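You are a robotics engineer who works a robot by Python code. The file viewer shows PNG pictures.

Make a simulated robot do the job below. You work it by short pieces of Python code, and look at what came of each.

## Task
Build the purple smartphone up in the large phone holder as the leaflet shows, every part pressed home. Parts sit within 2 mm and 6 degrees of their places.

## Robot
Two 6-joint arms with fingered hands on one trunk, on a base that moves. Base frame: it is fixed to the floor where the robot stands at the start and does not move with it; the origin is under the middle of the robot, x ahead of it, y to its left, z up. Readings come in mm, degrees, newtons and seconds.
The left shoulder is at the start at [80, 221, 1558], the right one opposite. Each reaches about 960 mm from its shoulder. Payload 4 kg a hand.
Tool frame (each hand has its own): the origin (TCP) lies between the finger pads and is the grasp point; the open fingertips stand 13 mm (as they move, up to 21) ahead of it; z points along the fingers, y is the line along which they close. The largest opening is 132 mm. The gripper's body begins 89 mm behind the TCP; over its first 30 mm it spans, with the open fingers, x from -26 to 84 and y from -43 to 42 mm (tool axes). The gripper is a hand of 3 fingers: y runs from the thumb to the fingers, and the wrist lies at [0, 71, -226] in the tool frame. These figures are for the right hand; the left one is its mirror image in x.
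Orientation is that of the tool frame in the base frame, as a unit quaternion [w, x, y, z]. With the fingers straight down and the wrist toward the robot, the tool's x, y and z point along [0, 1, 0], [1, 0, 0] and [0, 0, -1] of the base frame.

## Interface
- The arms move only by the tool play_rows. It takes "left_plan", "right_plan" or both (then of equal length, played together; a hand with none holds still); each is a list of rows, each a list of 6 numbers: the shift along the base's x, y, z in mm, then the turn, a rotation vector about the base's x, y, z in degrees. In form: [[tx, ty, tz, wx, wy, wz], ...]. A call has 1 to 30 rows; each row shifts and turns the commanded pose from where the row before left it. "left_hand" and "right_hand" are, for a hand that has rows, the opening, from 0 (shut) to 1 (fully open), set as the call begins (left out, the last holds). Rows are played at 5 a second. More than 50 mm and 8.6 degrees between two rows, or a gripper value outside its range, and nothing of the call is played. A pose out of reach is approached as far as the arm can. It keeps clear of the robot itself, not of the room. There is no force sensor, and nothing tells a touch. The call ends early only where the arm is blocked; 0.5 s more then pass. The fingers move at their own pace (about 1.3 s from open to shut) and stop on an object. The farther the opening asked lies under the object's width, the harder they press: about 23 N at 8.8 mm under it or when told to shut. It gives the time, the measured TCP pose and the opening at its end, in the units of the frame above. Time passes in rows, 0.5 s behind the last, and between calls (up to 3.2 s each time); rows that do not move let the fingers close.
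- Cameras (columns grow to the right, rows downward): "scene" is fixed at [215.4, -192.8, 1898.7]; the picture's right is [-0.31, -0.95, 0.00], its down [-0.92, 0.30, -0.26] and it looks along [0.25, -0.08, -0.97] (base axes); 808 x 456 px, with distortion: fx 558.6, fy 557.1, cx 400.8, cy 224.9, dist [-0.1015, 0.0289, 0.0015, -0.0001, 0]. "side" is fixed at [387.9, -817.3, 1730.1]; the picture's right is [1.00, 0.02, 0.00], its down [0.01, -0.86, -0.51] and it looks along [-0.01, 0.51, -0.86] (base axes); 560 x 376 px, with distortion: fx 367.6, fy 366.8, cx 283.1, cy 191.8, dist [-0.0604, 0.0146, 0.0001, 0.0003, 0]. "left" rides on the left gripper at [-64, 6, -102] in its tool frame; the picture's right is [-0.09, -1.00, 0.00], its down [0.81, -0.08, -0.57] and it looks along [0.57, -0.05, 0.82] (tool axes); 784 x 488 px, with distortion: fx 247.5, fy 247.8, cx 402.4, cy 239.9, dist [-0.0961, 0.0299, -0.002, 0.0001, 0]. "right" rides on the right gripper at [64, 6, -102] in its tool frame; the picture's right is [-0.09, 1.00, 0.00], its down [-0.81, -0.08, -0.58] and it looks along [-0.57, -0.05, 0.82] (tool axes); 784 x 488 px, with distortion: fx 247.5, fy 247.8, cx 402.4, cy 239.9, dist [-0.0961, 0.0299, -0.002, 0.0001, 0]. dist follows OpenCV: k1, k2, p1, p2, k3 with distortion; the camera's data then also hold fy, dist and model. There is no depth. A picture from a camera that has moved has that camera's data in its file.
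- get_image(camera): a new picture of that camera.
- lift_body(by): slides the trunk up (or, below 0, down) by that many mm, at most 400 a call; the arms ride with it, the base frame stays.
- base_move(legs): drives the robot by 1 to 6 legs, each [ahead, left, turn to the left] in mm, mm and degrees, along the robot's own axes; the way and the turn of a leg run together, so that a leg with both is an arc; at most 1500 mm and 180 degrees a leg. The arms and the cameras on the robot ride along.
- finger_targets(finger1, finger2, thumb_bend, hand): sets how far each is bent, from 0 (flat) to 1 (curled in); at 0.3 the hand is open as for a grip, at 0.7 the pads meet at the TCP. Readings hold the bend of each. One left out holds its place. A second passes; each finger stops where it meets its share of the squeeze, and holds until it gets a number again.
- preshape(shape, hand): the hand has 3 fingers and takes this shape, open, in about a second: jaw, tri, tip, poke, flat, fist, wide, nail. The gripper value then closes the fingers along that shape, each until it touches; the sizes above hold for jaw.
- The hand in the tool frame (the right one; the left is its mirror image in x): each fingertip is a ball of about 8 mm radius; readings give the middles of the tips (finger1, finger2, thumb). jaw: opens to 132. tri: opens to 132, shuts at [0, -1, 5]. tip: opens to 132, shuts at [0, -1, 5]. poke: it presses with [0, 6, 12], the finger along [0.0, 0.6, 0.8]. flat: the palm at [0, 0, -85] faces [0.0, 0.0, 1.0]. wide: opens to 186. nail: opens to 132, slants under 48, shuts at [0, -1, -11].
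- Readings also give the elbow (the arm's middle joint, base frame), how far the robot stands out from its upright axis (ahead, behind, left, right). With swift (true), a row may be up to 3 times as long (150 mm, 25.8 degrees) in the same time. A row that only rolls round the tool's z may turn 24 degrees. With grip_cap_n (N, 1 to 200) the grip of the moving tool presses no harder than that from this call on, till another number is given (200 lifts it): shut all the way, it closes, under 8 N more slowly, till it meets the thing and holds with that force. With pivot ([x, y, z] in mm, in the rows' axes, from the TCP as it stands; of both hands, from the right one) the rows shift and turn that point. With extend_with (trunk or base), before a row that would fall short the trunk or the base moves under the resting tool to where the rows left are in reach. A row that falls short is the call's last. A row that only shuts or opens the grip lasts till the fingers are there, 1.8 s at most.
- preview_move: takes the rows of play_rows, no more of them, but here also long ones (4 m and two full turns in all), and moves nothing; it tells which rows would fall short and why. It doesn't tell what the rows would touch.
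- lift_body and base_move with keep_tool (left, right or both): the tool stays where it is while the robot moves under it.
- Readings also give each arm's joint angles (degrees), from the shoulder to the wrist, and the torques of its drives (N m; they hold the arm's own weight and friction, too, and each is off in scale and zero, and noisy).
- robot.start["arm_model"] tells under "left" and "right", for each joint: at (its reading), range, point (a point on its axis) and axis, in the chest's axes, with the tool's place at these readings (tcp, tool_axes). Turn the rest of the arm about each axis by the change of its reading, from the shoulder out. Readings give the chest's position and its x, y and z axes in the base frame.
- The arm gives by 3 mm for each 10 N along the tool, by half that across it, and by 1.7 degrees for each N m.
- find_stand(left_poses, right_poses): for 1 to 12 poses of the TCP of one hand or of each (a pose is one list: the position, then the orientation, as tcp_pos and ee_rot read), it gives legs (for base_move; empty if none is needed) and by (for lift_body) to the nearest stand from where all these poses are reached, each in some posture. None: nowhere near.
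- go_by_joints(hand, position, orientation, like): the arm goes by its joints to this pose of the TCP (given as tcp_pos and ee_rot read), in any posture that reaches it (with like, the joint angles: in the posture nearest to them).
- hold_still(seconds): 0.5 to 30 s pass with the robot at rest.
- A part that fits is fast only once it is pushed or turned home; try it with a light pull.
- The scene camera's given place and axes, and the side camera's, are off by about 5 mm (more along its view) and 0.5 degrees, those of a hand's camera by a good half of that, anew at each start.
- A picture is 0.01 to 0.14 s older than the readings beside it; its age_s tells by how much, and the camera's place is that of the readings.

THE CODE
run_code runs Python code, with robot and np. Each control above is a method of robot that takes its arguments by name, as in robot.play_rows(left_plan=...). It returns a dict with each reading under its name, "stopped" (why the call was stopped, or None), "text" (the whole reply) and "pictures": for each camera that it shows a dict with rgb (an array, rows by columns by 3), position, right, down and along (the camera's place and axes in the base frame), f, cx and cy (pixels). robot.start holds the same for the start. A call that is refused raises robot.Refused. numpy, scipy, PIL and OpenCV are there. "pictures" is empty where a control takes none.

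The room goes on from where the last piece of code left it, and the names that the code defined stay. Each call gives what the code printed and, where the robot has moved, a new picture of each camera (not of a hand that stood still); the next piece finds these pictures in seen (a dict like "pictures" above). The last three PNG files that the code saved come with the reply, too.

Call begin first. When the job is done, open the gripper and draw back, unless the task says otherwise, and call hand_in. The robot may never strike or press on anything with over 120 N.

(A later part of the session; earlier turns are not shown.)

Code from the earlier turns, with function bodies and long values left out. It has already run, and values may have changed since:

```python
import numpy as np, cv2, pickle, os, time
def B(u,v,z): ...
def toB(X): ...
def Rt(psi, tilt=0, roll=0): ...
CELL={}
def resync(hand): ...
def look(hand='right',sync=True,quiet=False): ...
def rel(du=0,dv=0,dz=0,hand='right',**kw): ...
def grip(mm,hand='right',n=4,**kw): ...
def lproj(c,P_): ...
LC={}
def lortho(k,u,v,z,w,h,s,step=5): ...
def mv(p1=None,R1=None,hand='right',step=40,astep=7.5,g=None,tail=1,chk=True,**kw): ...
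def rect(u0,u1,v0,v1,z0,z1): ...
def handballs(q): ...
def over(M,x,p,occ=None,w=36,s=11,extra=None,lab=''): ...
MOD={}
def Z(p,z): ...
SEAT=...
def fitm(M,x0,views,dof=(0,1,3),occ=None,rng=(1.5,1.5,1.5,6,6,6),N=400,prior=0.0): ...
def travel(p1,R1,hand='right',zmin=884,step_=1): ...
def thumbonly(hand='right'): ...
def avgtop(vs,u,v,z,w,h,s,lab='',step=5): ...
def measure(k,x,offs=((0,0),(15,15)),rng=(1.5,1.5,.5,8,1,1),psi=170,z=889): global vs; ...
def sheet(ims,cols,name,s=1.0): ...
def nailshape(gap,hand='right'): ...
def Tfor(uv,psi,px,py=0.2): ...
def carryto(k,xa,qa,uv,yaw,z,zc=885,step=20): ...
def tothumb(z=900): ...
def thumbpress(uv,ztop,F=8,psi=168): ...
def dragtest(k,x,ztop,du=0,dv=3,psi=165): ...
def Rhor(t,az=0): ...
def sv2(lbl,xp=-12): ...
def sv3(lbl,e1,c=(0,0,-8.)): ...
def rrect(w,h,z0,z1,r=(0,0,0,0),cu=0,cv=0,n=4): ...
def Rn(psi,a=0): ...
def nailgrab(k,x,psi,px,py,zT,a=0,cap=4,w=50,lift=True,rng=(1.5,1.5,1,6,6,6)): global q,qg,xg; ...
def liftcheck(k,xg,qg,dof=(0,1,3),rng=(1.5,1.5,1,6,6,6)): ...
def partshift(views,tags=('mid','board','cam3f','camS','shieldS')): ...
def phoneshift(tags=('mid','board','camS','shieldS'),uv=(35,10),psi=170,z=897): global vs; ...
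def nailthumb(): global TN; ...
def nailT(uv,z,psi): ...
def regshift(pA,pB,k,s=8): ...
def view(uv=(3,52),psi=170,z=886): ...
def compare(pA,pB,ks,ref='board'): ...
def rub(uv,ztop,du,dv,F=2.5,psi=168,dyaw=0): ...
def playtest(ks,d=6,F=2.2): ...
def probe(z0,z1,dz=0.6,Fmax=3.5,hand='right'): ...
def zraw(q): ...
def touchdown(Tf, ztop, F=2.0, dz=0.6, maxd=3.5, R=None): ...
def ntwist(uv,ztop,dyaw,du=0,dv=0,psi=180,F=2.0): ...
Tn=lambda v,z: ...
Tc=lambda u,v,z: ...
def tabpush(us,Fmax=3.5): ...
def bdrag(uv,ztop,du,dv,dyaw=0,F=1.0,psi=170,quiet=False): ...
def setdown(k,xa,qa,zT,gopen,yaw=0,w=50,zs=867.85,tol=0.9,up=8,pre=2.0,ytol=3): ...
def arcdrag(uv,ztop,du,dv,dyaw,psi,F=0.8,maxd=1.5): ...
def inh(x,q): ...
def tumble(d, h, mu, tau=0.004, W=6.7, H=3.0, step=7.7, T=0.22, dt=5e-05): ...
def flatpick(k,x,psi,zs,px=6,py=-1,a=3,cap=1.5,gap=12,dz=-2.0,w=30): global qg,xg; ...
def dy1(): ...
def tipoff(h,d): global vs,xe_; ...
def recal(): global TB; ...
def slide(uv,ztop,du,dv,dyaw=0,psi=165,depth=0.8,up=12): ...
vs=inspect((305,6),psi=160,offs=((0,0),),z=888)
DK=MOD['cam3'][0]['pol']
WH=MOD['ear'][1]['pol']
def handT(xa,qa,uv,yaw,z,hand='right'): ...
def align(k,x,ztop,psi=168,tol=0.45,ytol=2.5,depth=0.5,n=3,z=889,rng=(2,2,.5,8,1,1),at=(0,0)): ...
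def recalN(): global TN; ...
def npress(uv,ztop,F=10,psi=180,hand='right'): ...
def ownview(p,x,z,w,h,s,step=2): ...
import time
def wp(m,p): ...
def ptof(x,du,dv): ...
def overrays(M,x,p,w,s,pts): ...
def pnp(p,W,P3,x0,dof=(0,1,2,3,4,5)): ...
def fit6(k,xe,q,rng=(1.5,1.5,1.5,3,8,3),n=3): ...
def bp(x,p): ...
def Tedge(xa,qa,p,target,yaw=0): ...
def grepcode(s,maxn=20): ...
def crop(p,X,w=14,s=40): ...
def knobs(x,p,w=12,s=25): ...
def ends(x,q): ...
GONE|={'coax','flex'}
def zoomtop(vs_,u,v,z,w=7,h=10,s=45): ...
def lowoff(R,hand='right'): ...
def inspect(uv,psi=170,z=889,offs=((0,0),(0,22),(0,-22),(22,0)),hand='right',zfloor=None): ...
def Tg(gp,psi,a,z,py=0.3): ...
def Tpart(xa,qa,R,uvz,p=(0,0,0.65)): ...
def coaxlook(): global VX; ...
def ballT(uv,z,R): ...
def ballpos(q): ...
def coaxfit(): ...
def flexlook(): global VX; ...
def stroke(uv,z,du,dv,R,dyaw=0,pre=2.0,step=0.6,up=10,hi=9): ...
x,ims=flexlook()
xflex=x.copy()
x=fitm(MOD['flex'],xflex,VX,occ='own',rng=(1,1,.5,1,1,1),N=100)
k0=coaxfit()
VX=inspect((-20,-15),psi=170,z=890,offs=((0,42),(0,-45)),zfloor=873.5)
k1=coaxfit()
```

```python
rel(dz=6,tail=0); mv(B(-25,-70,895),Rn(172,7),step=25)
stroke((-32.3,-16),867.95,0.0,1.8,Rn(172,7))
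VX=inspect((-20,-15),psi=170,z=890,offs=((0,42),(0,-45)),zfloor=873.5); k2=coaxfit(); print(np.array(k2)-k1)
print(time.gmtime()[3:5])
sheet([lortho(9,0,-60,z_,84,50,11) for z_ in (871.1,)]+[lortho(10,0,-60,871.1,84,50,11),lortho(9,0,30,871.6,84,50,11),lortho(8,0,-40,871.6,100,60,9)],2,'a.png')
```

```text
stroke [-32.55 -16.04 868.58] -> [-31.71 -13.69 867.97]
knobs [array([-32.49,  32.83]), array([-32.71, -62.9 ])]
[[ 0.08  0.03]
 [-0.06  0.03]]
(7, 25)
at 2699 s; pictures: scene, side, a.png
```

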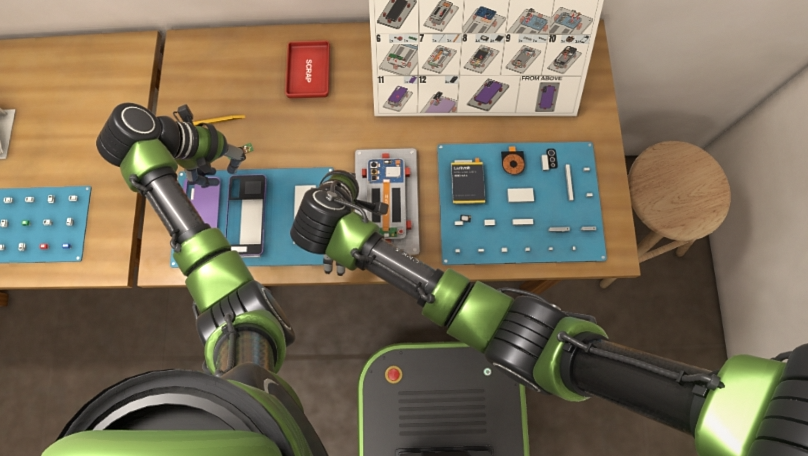

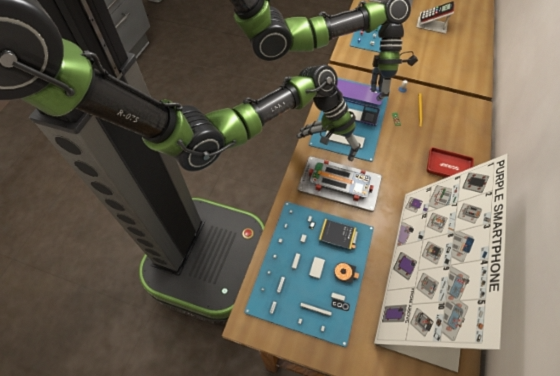

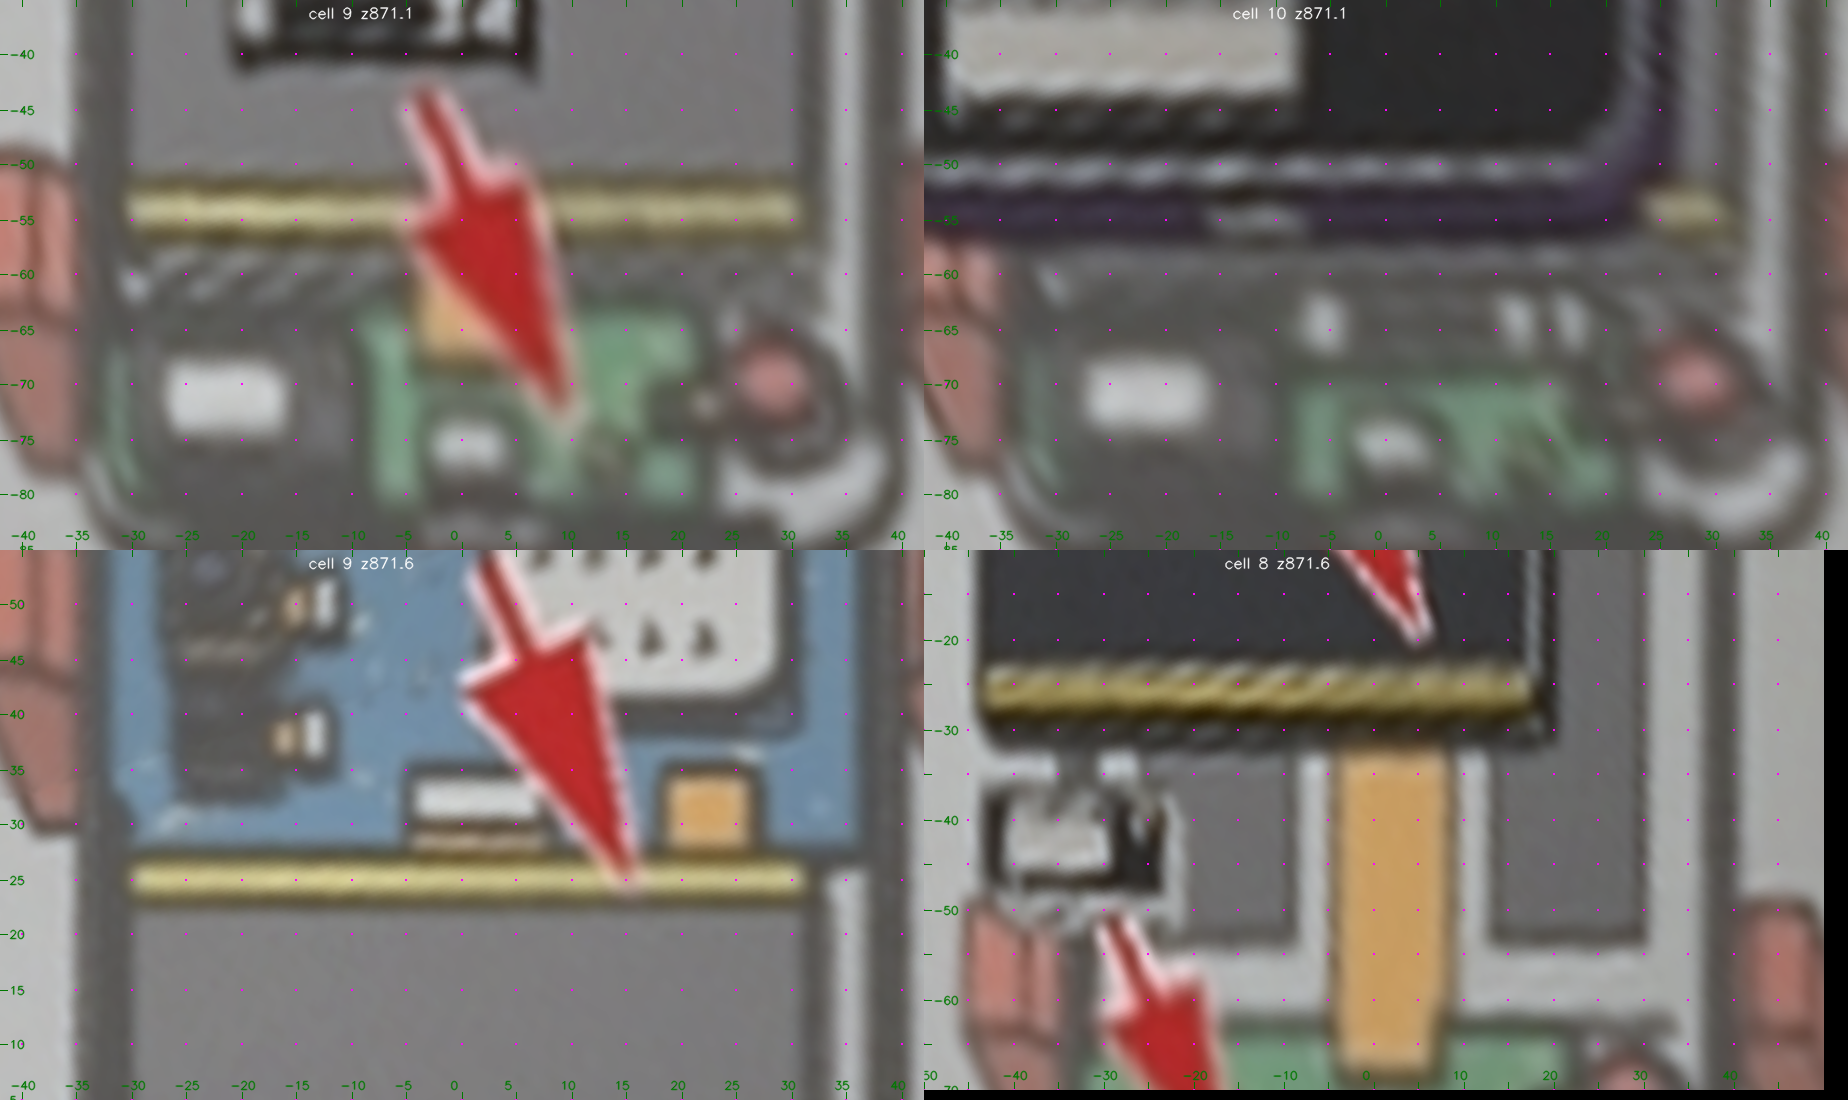

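```python
SEAT['flex']=xflex.copy(); rel(dz=10,tail=0); mv(B(90,-50,905),Rt(168),step=30); nailshape(18)
VSp=inspect((154,-39),psi=168,z=866,offs=((0,0),(22,0),(0,-25),(0,25)))
VB=inspect((161,31),psi=168,z=880,offs=((10,-25),(10,30),(35,0)))
print([p['n'] for p in VSp+VB])
sheet([avgtop([p],150,-43,847.5,44,34,18,step=2) for p in VSp],2,'a.png')
sheet([avgtop([p],161.5,35,856.7,84,110,8) for p in VB],3,'b.png')
```

```text
nail 18.2 [[12.2, 17.0, -11.5], [-11.9, 17.5, -10.8], [0.0, -19.2, -11.4]] [0.7, 0.7, 0.49]
[26, 18, 26, 26, 23, 25, 18]
at 2715 s; pictures: scene, right, side, a.png, b.png
```

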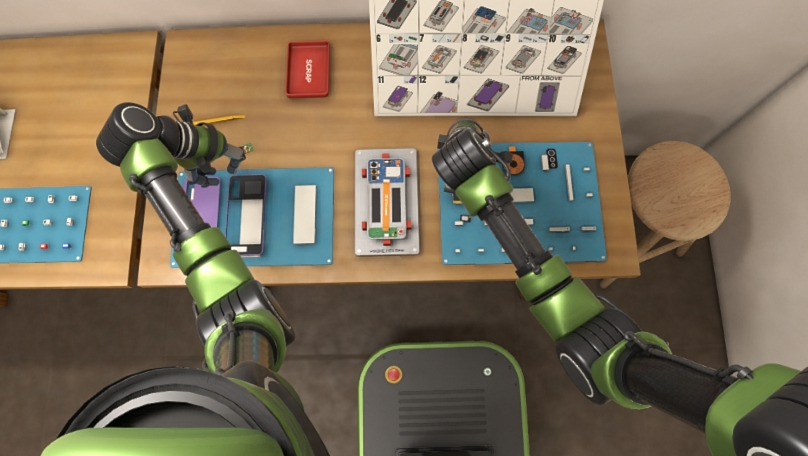

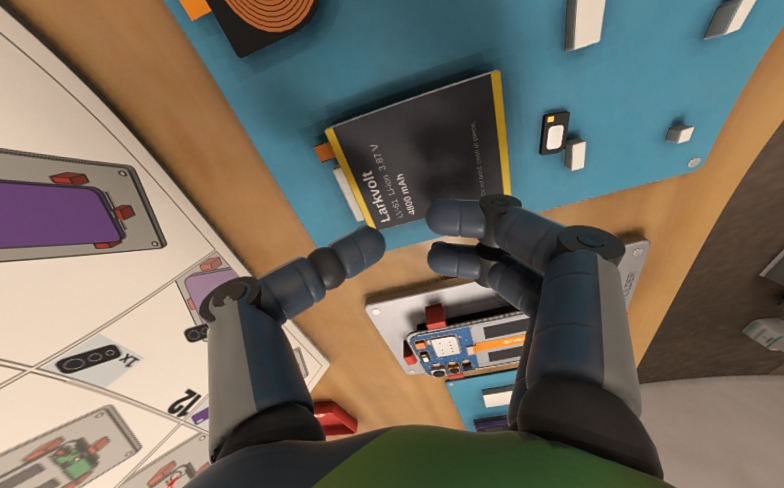

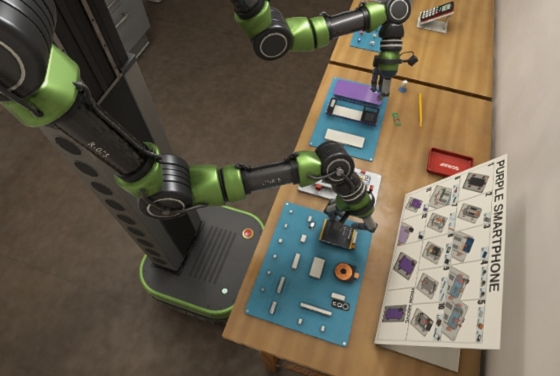

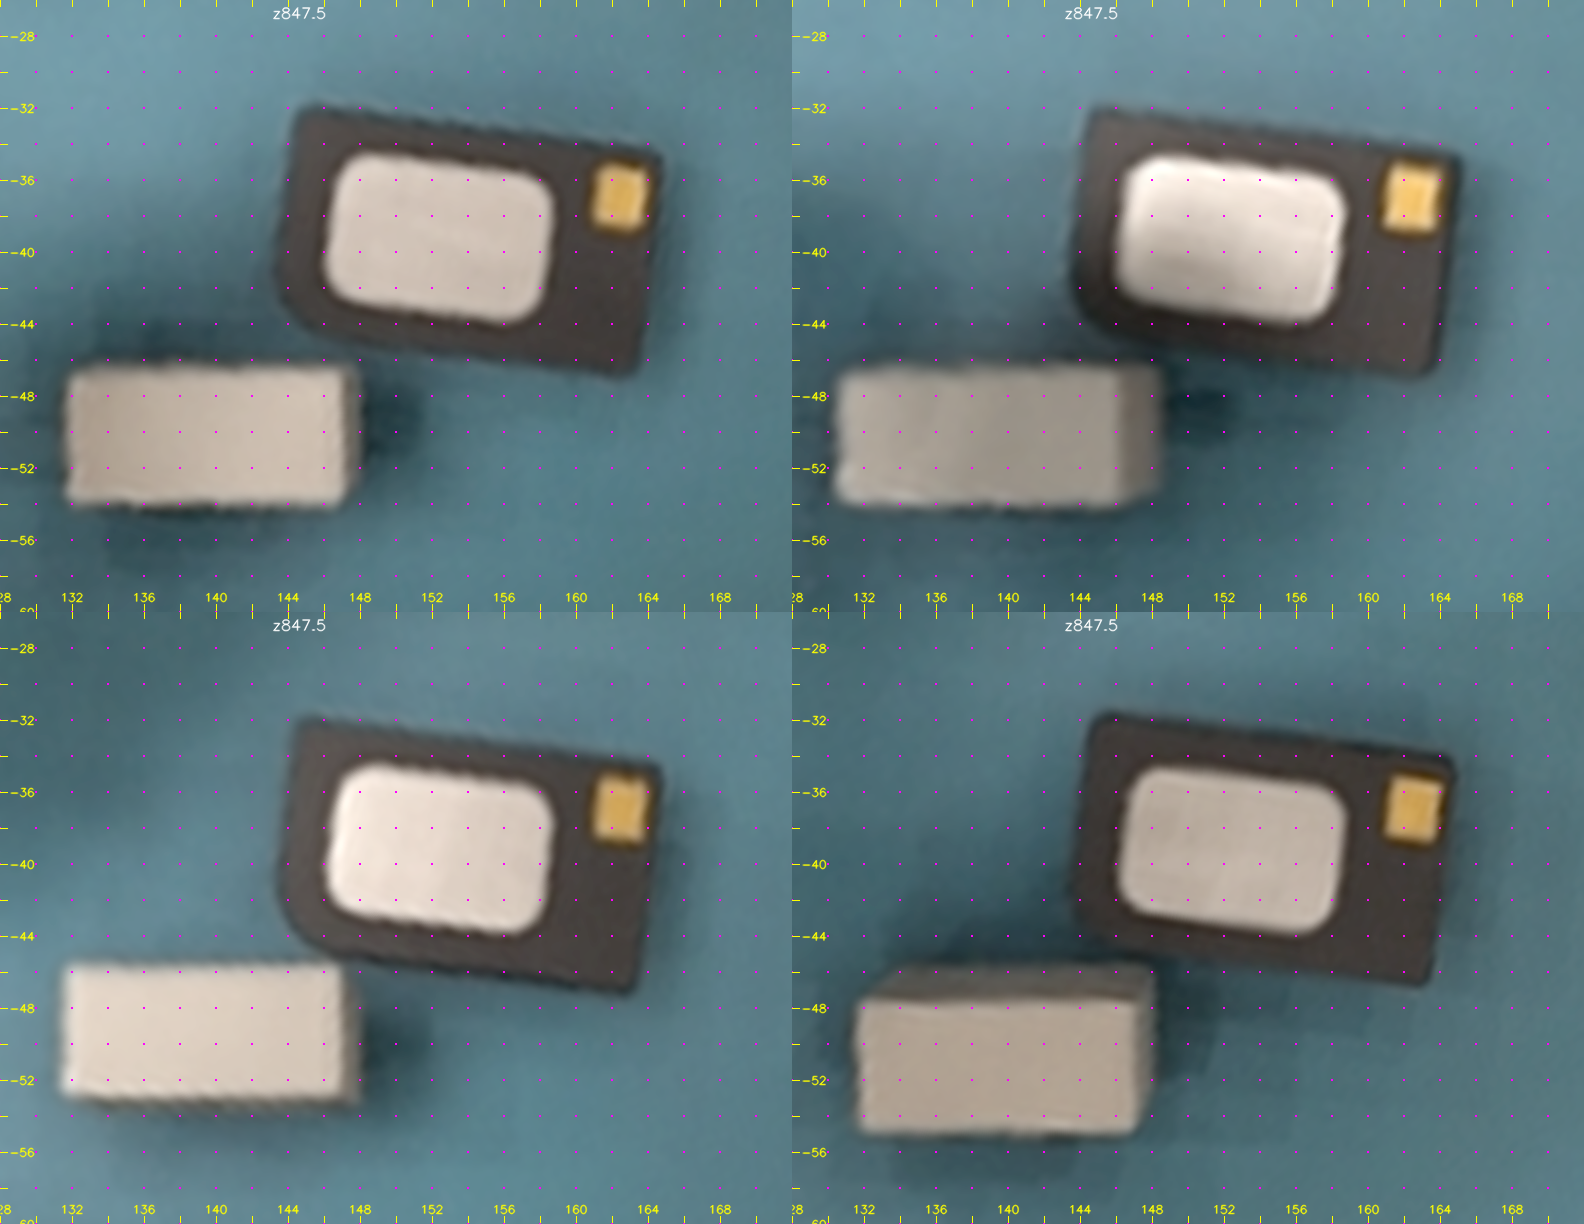

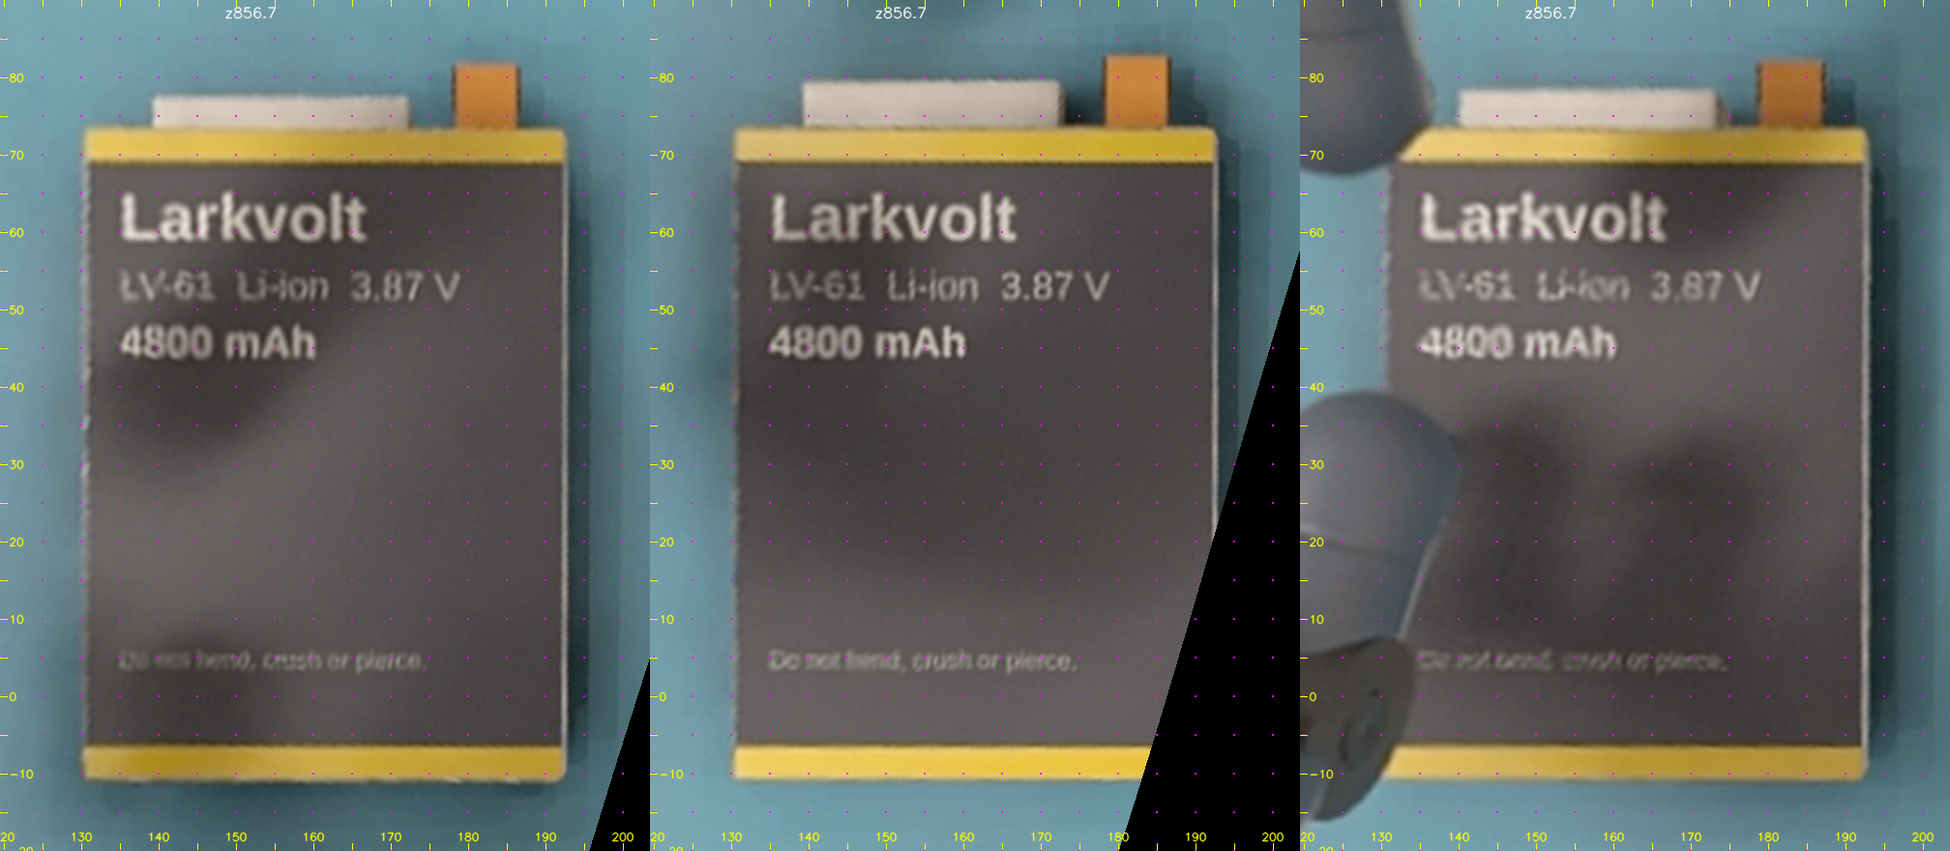

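```python
MOD['spk']=[wp(rrect(20.8,12.6,0,3.2,r=(4,1,1,1)),DK),wp(rrect(12.3,8.6,3.2,3.3,r=(2.2,)*4,cu=-1.75),WH),wp(rect(6.6,9.4,1.6,5.2,3.2,3.3),[.7,.6,-.2])]
x=fitm(MOD['spk'],[154.15,-39.35,844.2,-7],VSp,dof=(0,1,2,3),rng=(.6,.6,.6,2,1,1),N=200); print(x,fitm.score)
SEAT['spk']=np.array([-19.9,-71.1,867.85,0,0,0]); GONE.add('spk')
ims=[over(MOD['spk'],x,VSp[0],w=32,s=20),avgtop([VB[2],VB[0]][:1],175,-50,851.9,90,40,9)]
rel(dz=20,step=10,tail=0); mv(B(150,-80,895),Rt(170),step=25); thumbonly(); recal()
stroke(x[:2]+[1.0,-0.5],846.9,23.5,3.5,Rn(166,5),dyaw=9,step=1.6,up=20)
q=look(); x=fitm(MOD['spk'],[177.5,-36,844.2,0],[q],occ='own',rng=(4,3,1,12,1,1),N=1500); print(x,fitm.score)
sheet(ims+[over(MOD['spk'],x,q,handballs(q),w=60,s=11)],3,'a.png')
```

```text
[154.05 -39.39 843.89  -7.29   0.     0.  ] (0.75, 648)
fingers 145.0 [[12.0, 104.4, -13.0], [-12.1, 103.4, -13.4], [0.1, -55.4, 3.8]] [0.0, 0.0, 0.43]
TB [  0.   -54.87   4.  ] [  0.  -54.6   4.8] [  0.1 -55.4   3.8]
stroke [154.7  -39.88 847.1 ] -> [178.82 -36.62 847.19]
look r 1393 T [174.06 -91.11 874.94] dev [0.3  0.08 0.14] rot [-0.21 -0.08 -0.05] n 18 sz 0.13
[172.   -36.88 844.2   -3.66   0.     0.  ] (0.76, 202)
at 2732 s; pictures: scene, right, side, a.png
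```

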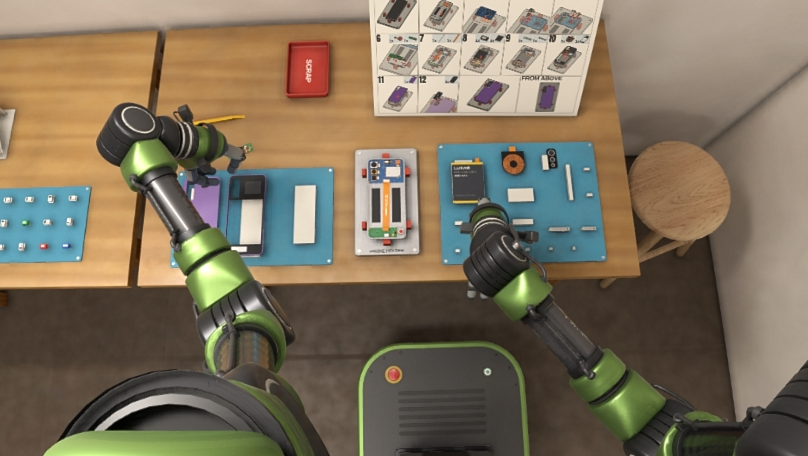

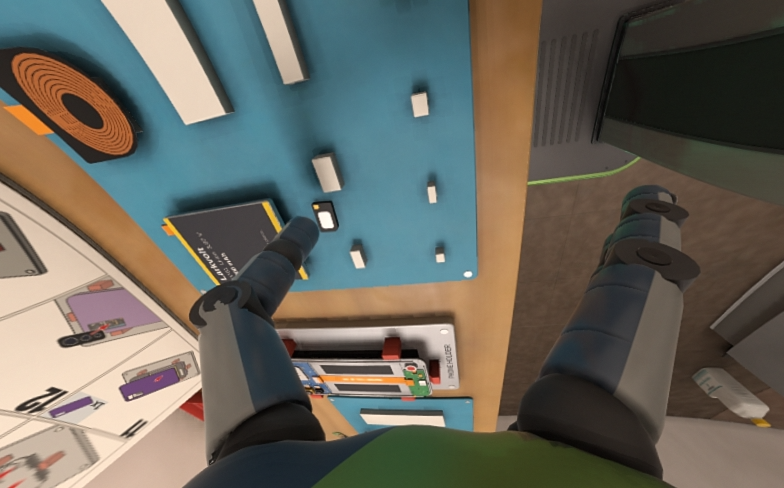

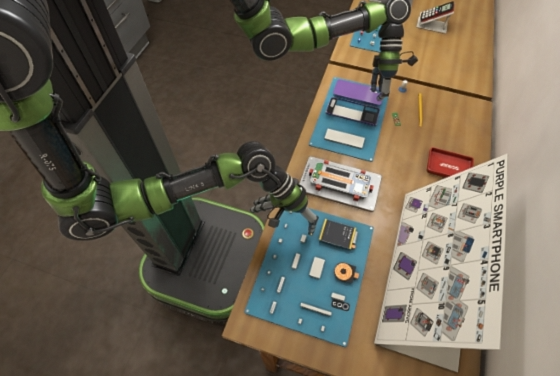

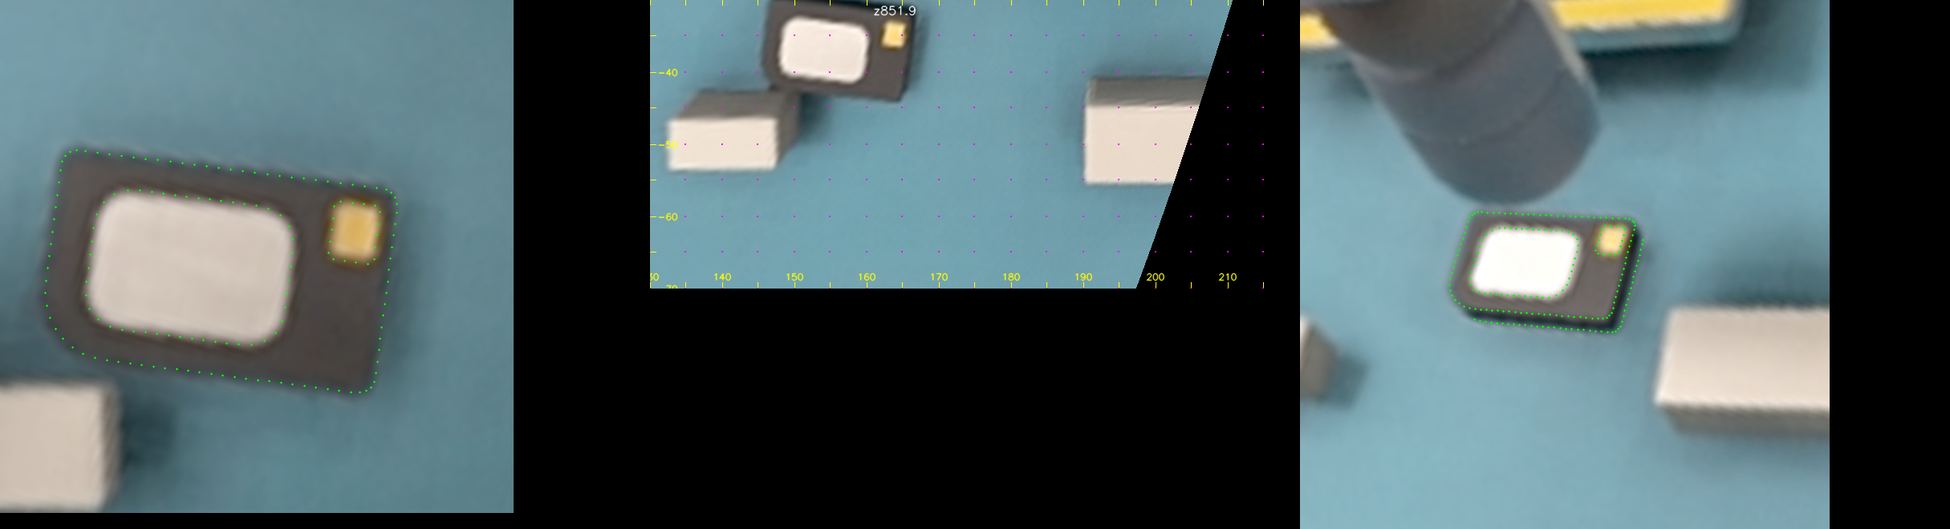

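```python
stroke(x[:2]+[0.5,0],846.7,0.8,-12,Rn(174,5),dyaw=2,step=1.2,up=20)
q=look(); x=fitm(MOD['spk'],[172.5,-47.5,844.2,-3],[q],occ='own',rng=(3,4,1,10,1,1),N=1000); print(x,fitm.score)
rel(dz=15,tail=0); mv(B(170,-55,890),Rt(176),step=20); nailshape(12)
psi=180+x[3]; px=x[0]-169; print(psi,px); R=Rn(psi,3); Tp=Tfor(x,psi,px,-1)
mv(Z(Tp,866),R,step=12,tail=2); look(quiet=True); mv(Z(Tp,856),R,step=5,tail=2); q=look()
x=fitm(MOD['spk'],x,[q],occ='own',N=60); print(x,fitm.score)
hb=np.array([np.r_[toB(b[:3]),b[3]] for b in handballs(q)]); hb[:,2]-=q['T'][2]-842.2
def boxdist(hb,lo,hi): d=np.linalg.norm(np.maximum(0,np.maximum(np.array(lo)-hb[:,:3],hb[:,:3]-np.array(hi))),axis=1)-hb[:,3]; return round(d.min(),1)
print('bat',boxdist(hb,(130,-10.6,851.9),(193,74,856.7)),'restL',boxdist(hb,(132,-54,844),(147.7,-46,851.9)),'restR',boxdist(hb,(190.3,-55.5,844),(208,-44.5,851.9)))
sheet([over(MOD['spk'],x,q,handballs(q),w=80,s=10)],1,'a.png')
```

```text
stroke [171.97 -37.33 847.2 ] -> [172.59 -47.83 847.33]
look r 1399 T [ 168.49 -104.1   874.02] dev [-0.97 -0.35 -0.58] rot [ 0.28 -0.05  0.29] n 13 sz 0.17
[173.12 -47.86 844.2   -3.2    0.     0.  ] (0.75, 199)
nail 11.8 [[11.7, 14.6, -11.3], [-12.0, 14.0, -10.5], [-0.5, -14.7, -12.0]] [0.72, 0.72, 0.53]
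176.80100077351761 4.119129984092865
look r 1401 T [169.21 -48.41 856.1 ] dev [0.26 0.22 0.1 ] rot [-0.17  0.06  0.02] n 10 sz 0.12
[173.07 -47.71 844.2   -3.83   0.     0.  ] (0.67, 178)
bat 3.2 restL 3.8 restR 5.2
at 2749 s; pictures: scene, right, side, a.png
```

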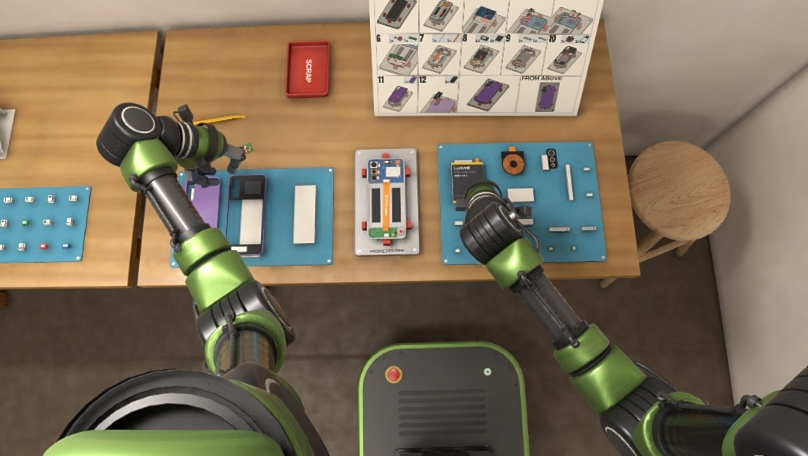

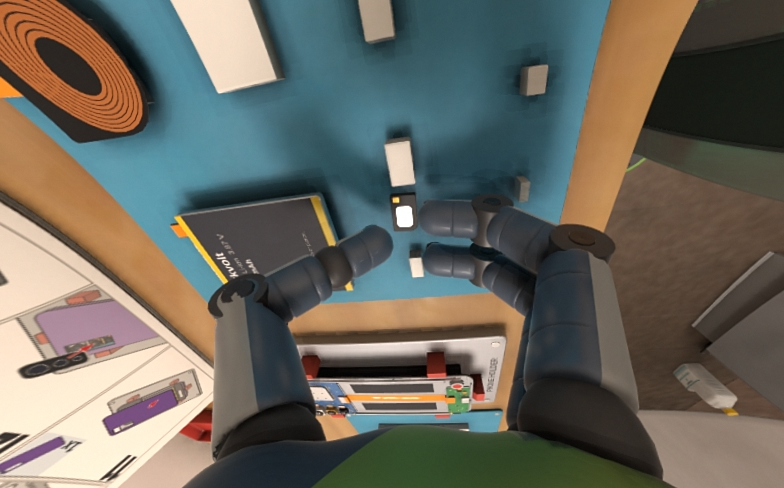

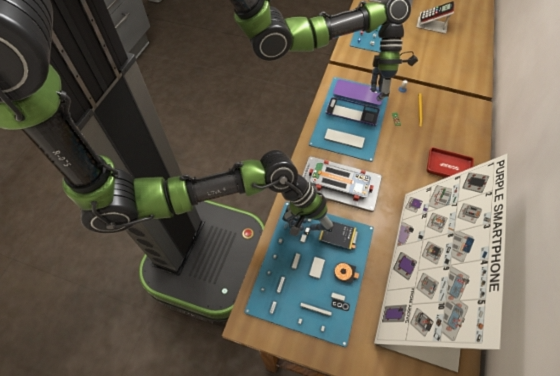

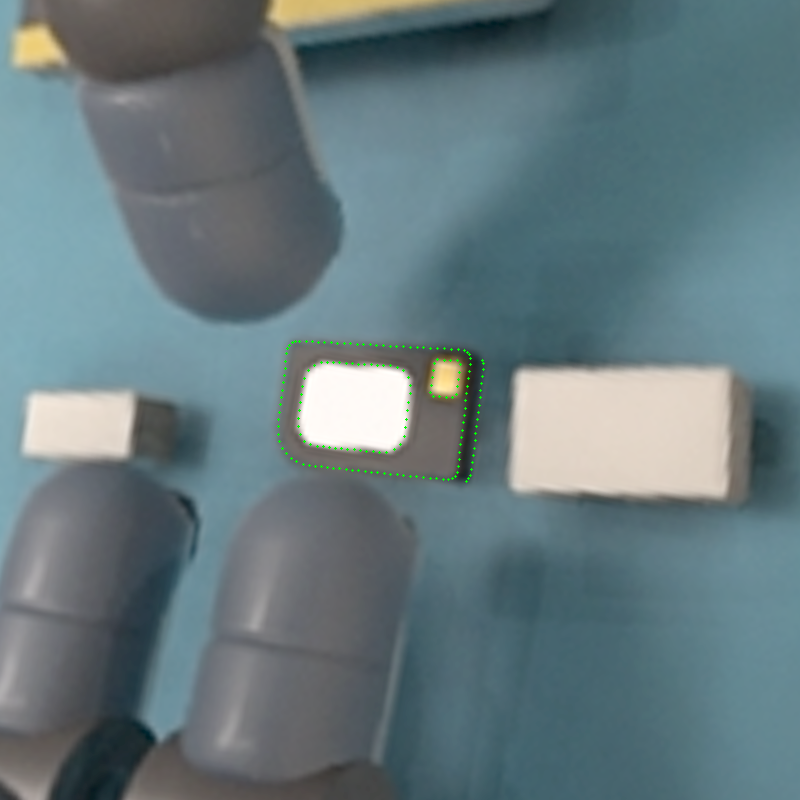

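```python
xh,q,ims=flatpick('spk',x,172.5,844.2,px=4.8,py=-1,a=3,cap=1.5,gap=11.5,w=45); sheet(ims,2,'a.png',s=1.8)
```

```text
seen [173.34 -47.7  844.2   -3.99] (0.65, 179)
settle r 1404 T [168.54 -48.28 845.36] err [ 0.08 -0.22 -0.34] rot [ 0.16 -0.1   0.37] n 3 it 0
look r 1405 T [168.79 -48.23 842.37] dev [ 0.34 -0.17  0.17] rot [ 0.1  -0.19 -0.16] n 3 sz 0.25
nail 2.4 [[11.9, 9.9, -9.8], [-12.4, 7.8, -11.1], [0.5, -11.4, -12.0]] [0.73, 0.75, 0.57]
shut [172.68 -47.11 844.2    1.43] (0.62, 116) (array([ 3.74, -1.2 , -0.97]), 9.0)
nail 1.7 [[11.9, 9.9, -9.8], [-12.4, 7.8, -11.1], [-0.3, -10.6, -10.7]] [0.74, 0.75, 0.57]
lifted [172.83 -47.72 848.99   1.14] (0.56, 116) (array([ 3.79, -1.85, -0.94]), 8.7)
at 2758 s; pictures: scene, right, side, a.png
```

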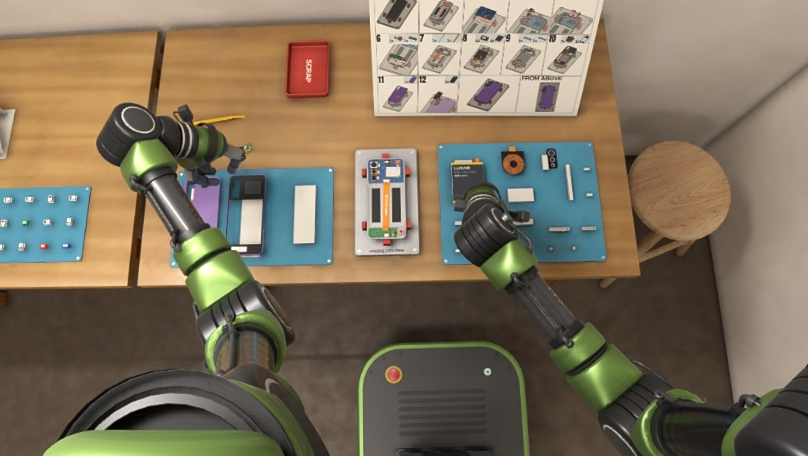

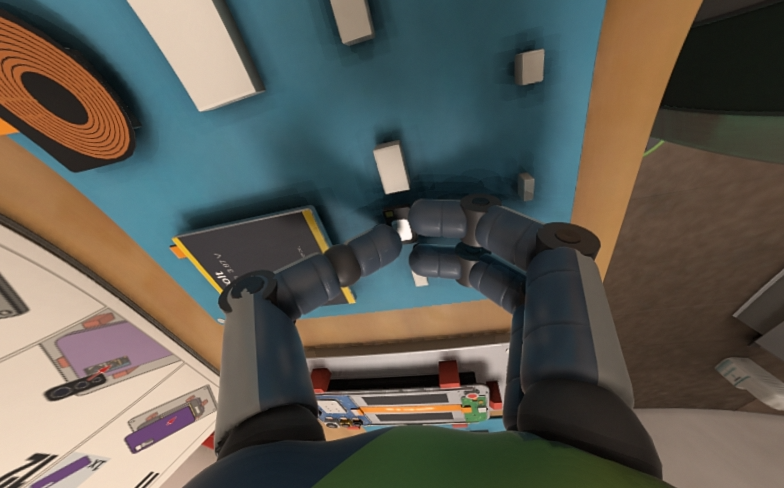

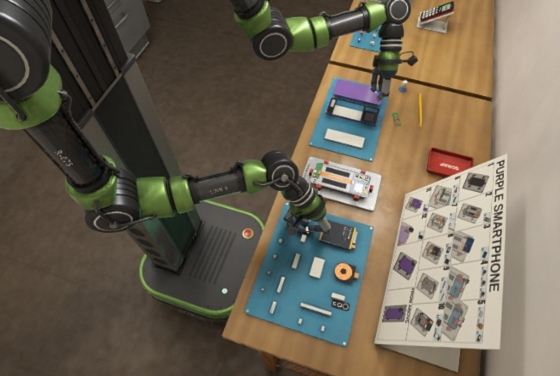

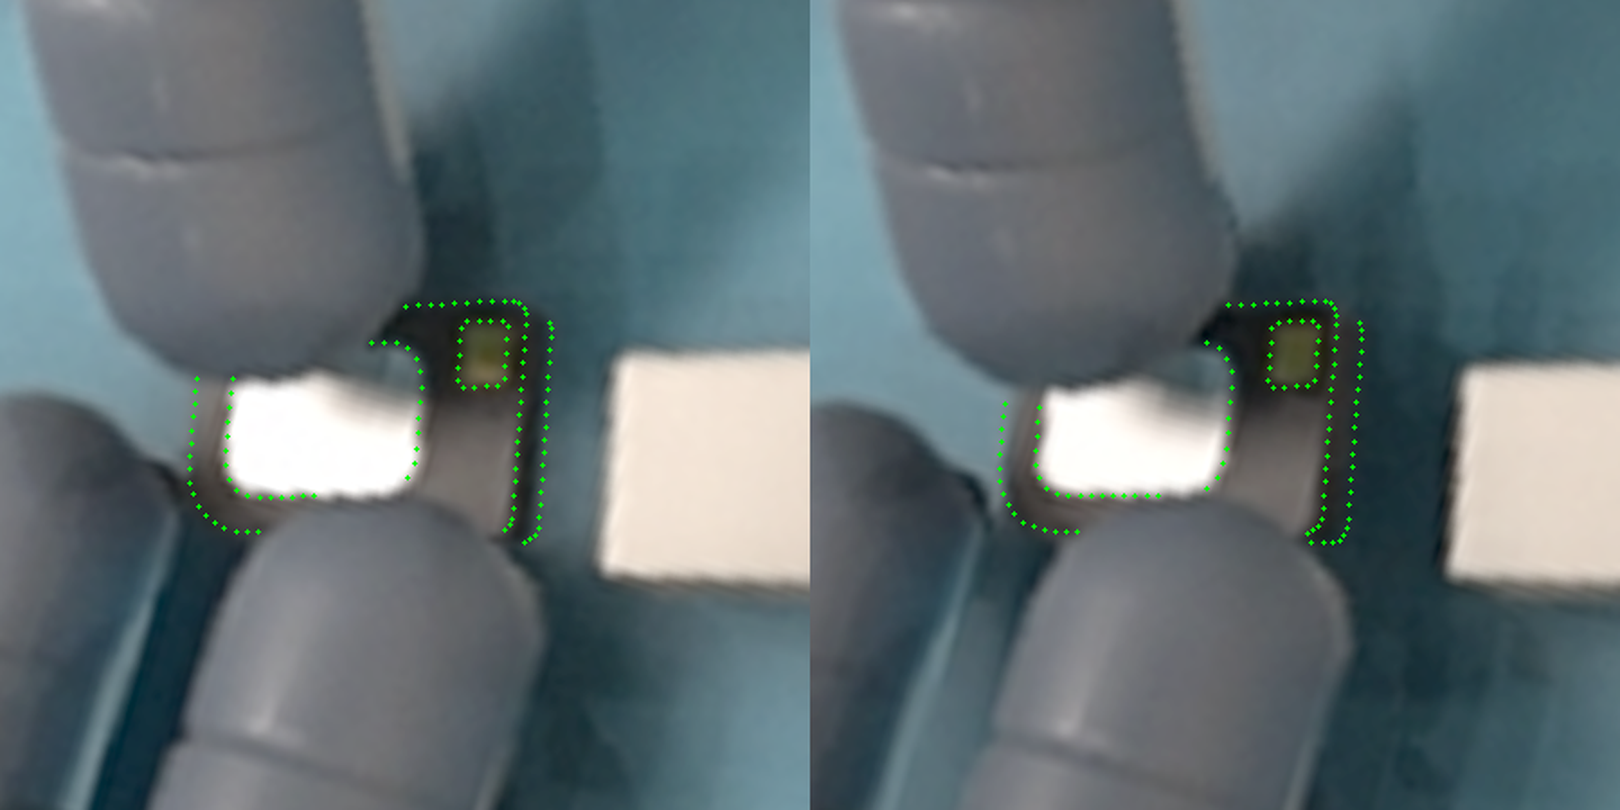

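```python
rel(dz=8,step=3,tail=0); 
xa,qa=carryto('spk',xh,q,SEAT['spk'],0,874,zc=882,step=16); print(dy1())
if dy1()>19: x=setdown('spk',xa,qa,867.5,11,w=50,zs=867.85,pre=1.8)
```

```text
look r 1408 T [-24.39 -70.21 880.63] dev [-0.48  2.09 -1.37] rot [-0.42  0.4   0.06] n 20 sz 0.11
nail 1.7 [[11.9, 9.9, -9.8], [-12.4, 7.8, -11.1], [-0.3, -10.6, -10.7]] [0.74, 0.75, 0.57]
look r 1409 T [-23.7  -73.21 874.59] dev [ 0.22 -0.91  0.59] rot [-0.04 -0.01  0.05] n 21 sz 0.11
[-19.69 -72.01 875.64   0.05] -> [-19.61 -72.01 875.64   0.25] (0.62, 116)
20.5
aim 1410 [-19.86 -71.08 871.09   0.24] Tz 870.03 n 20
aim 1411 [-19.83 -71.09 868.5    0.28] Tz 867.44 n 20
F [ 0.02 -0.01  0.28]
held [-19.77 -71.08 868.5   -1.08] (0.6, 117)
nail 10.4 [[11.9, 14.9, -11.1], [-11.2, 12.1, -10.8], [-0.4, -14.9, -10.7]] [0.72, 0.72, 0.53]
look r 1412 T [-24.25 -72.82 875.41] dev [-0.39 -0.45 -0.03] rot [ 0.   -0.03 -0.04] n 22 sz 0.10
landed [-19.54 -71.69 867.85  -1.3 ] (0.8, 179) err [ 0.36 -0.59]
at 2770 s; pictures: scene, right, side, a.png
```

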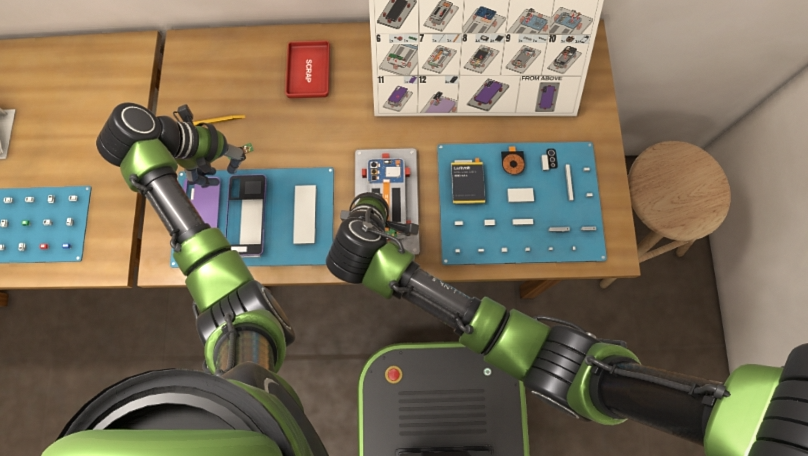

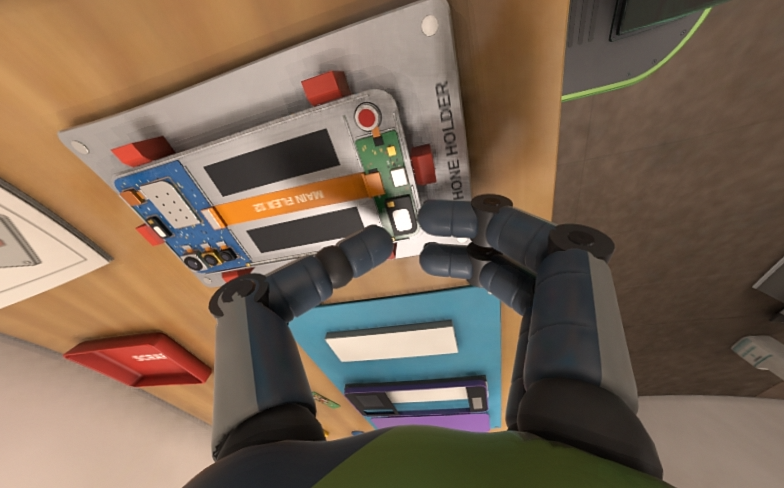

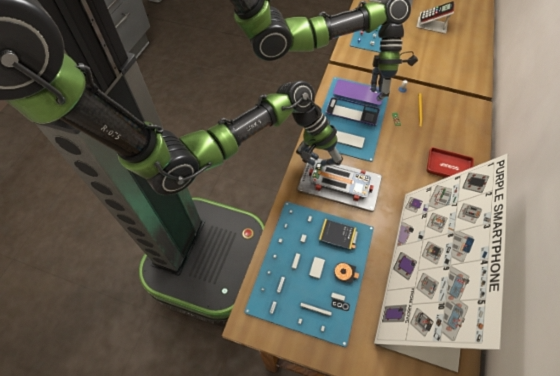

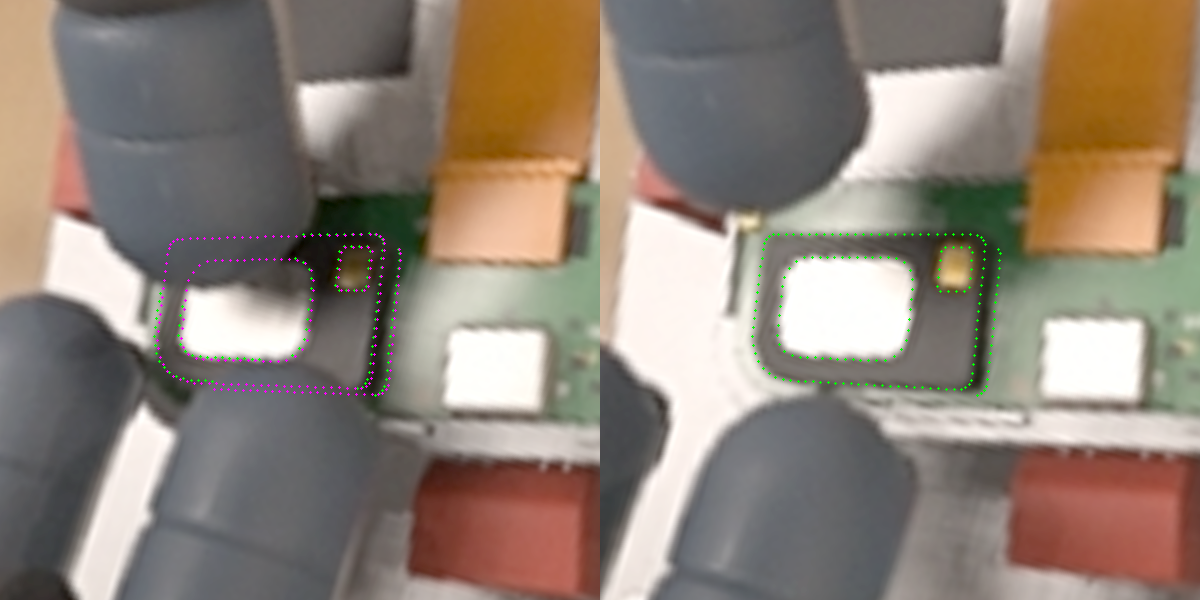

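```python
tothumb(); x=measure('spk',x,offs=((0,0),),psi=168); pA=vs[0]
def blob(k,u,v,z,w,h,s=10):
    W,H=int(w*s),int(h*s); a=u+(np.arange(W)-(W-1)/2)/s; b=v-(np.arange(H)-(H-1)/2)/s
    P_=np.stack(np.broadcast_arrays(a[None,:],b[:,None],z),-1); uv=lproj(LC[k],P_).astype(np.float32); im=cv2.remap(CELL[k],uv[...,0],uv[...,1],cv2.INTER_CUBIC).astype(float).mean(2)
    m=np.clip(im-(im.max()+im.min())/2,0,None); return np.round([(m.sum(0)@a)/m.sum(),(m.sum(1)@b)/m.sum()],2)
for k in (9,10): print(k,'pad',blob(k,-21.5,-71.2,871.0,15,11),'usb',blob(k,0.4,-75.4,870.65,8,6.5),'vib',blob(k,27.85,-68.8,869.9,8,8))
sheet([avgtop(vs[:1],-15,-69,871,44,28,20,step=2),lortho(9,-15,-69,871,44,28,20,step=2)],2,'a.png')
```

```text
fingers 145.5 [[12.0, 104.4, -14.4], [-12.1, 103.5, -13.7], [0.1, -55.2, 4.5]] [0.0, 0.0, 0.42]
TB [  0.   -55.13   3.9 ] [  0.  -55.1   3.7] [  0.1 -55.2   4.5]
spk [-19.65 -71.56 867.85  -0.74] (0.91, 158) err [ 0.25 -0.46]
9 pad [-21.58 -71.01] usb [  0.44 -75.11] vib [ 27.86 -68.58]
10 pad [-21.92 -70.89] usb [  0.14 -75.01] vib [ 27.72 -68.49]
at 2779 s; pictures: scene, right, side, a.png
```

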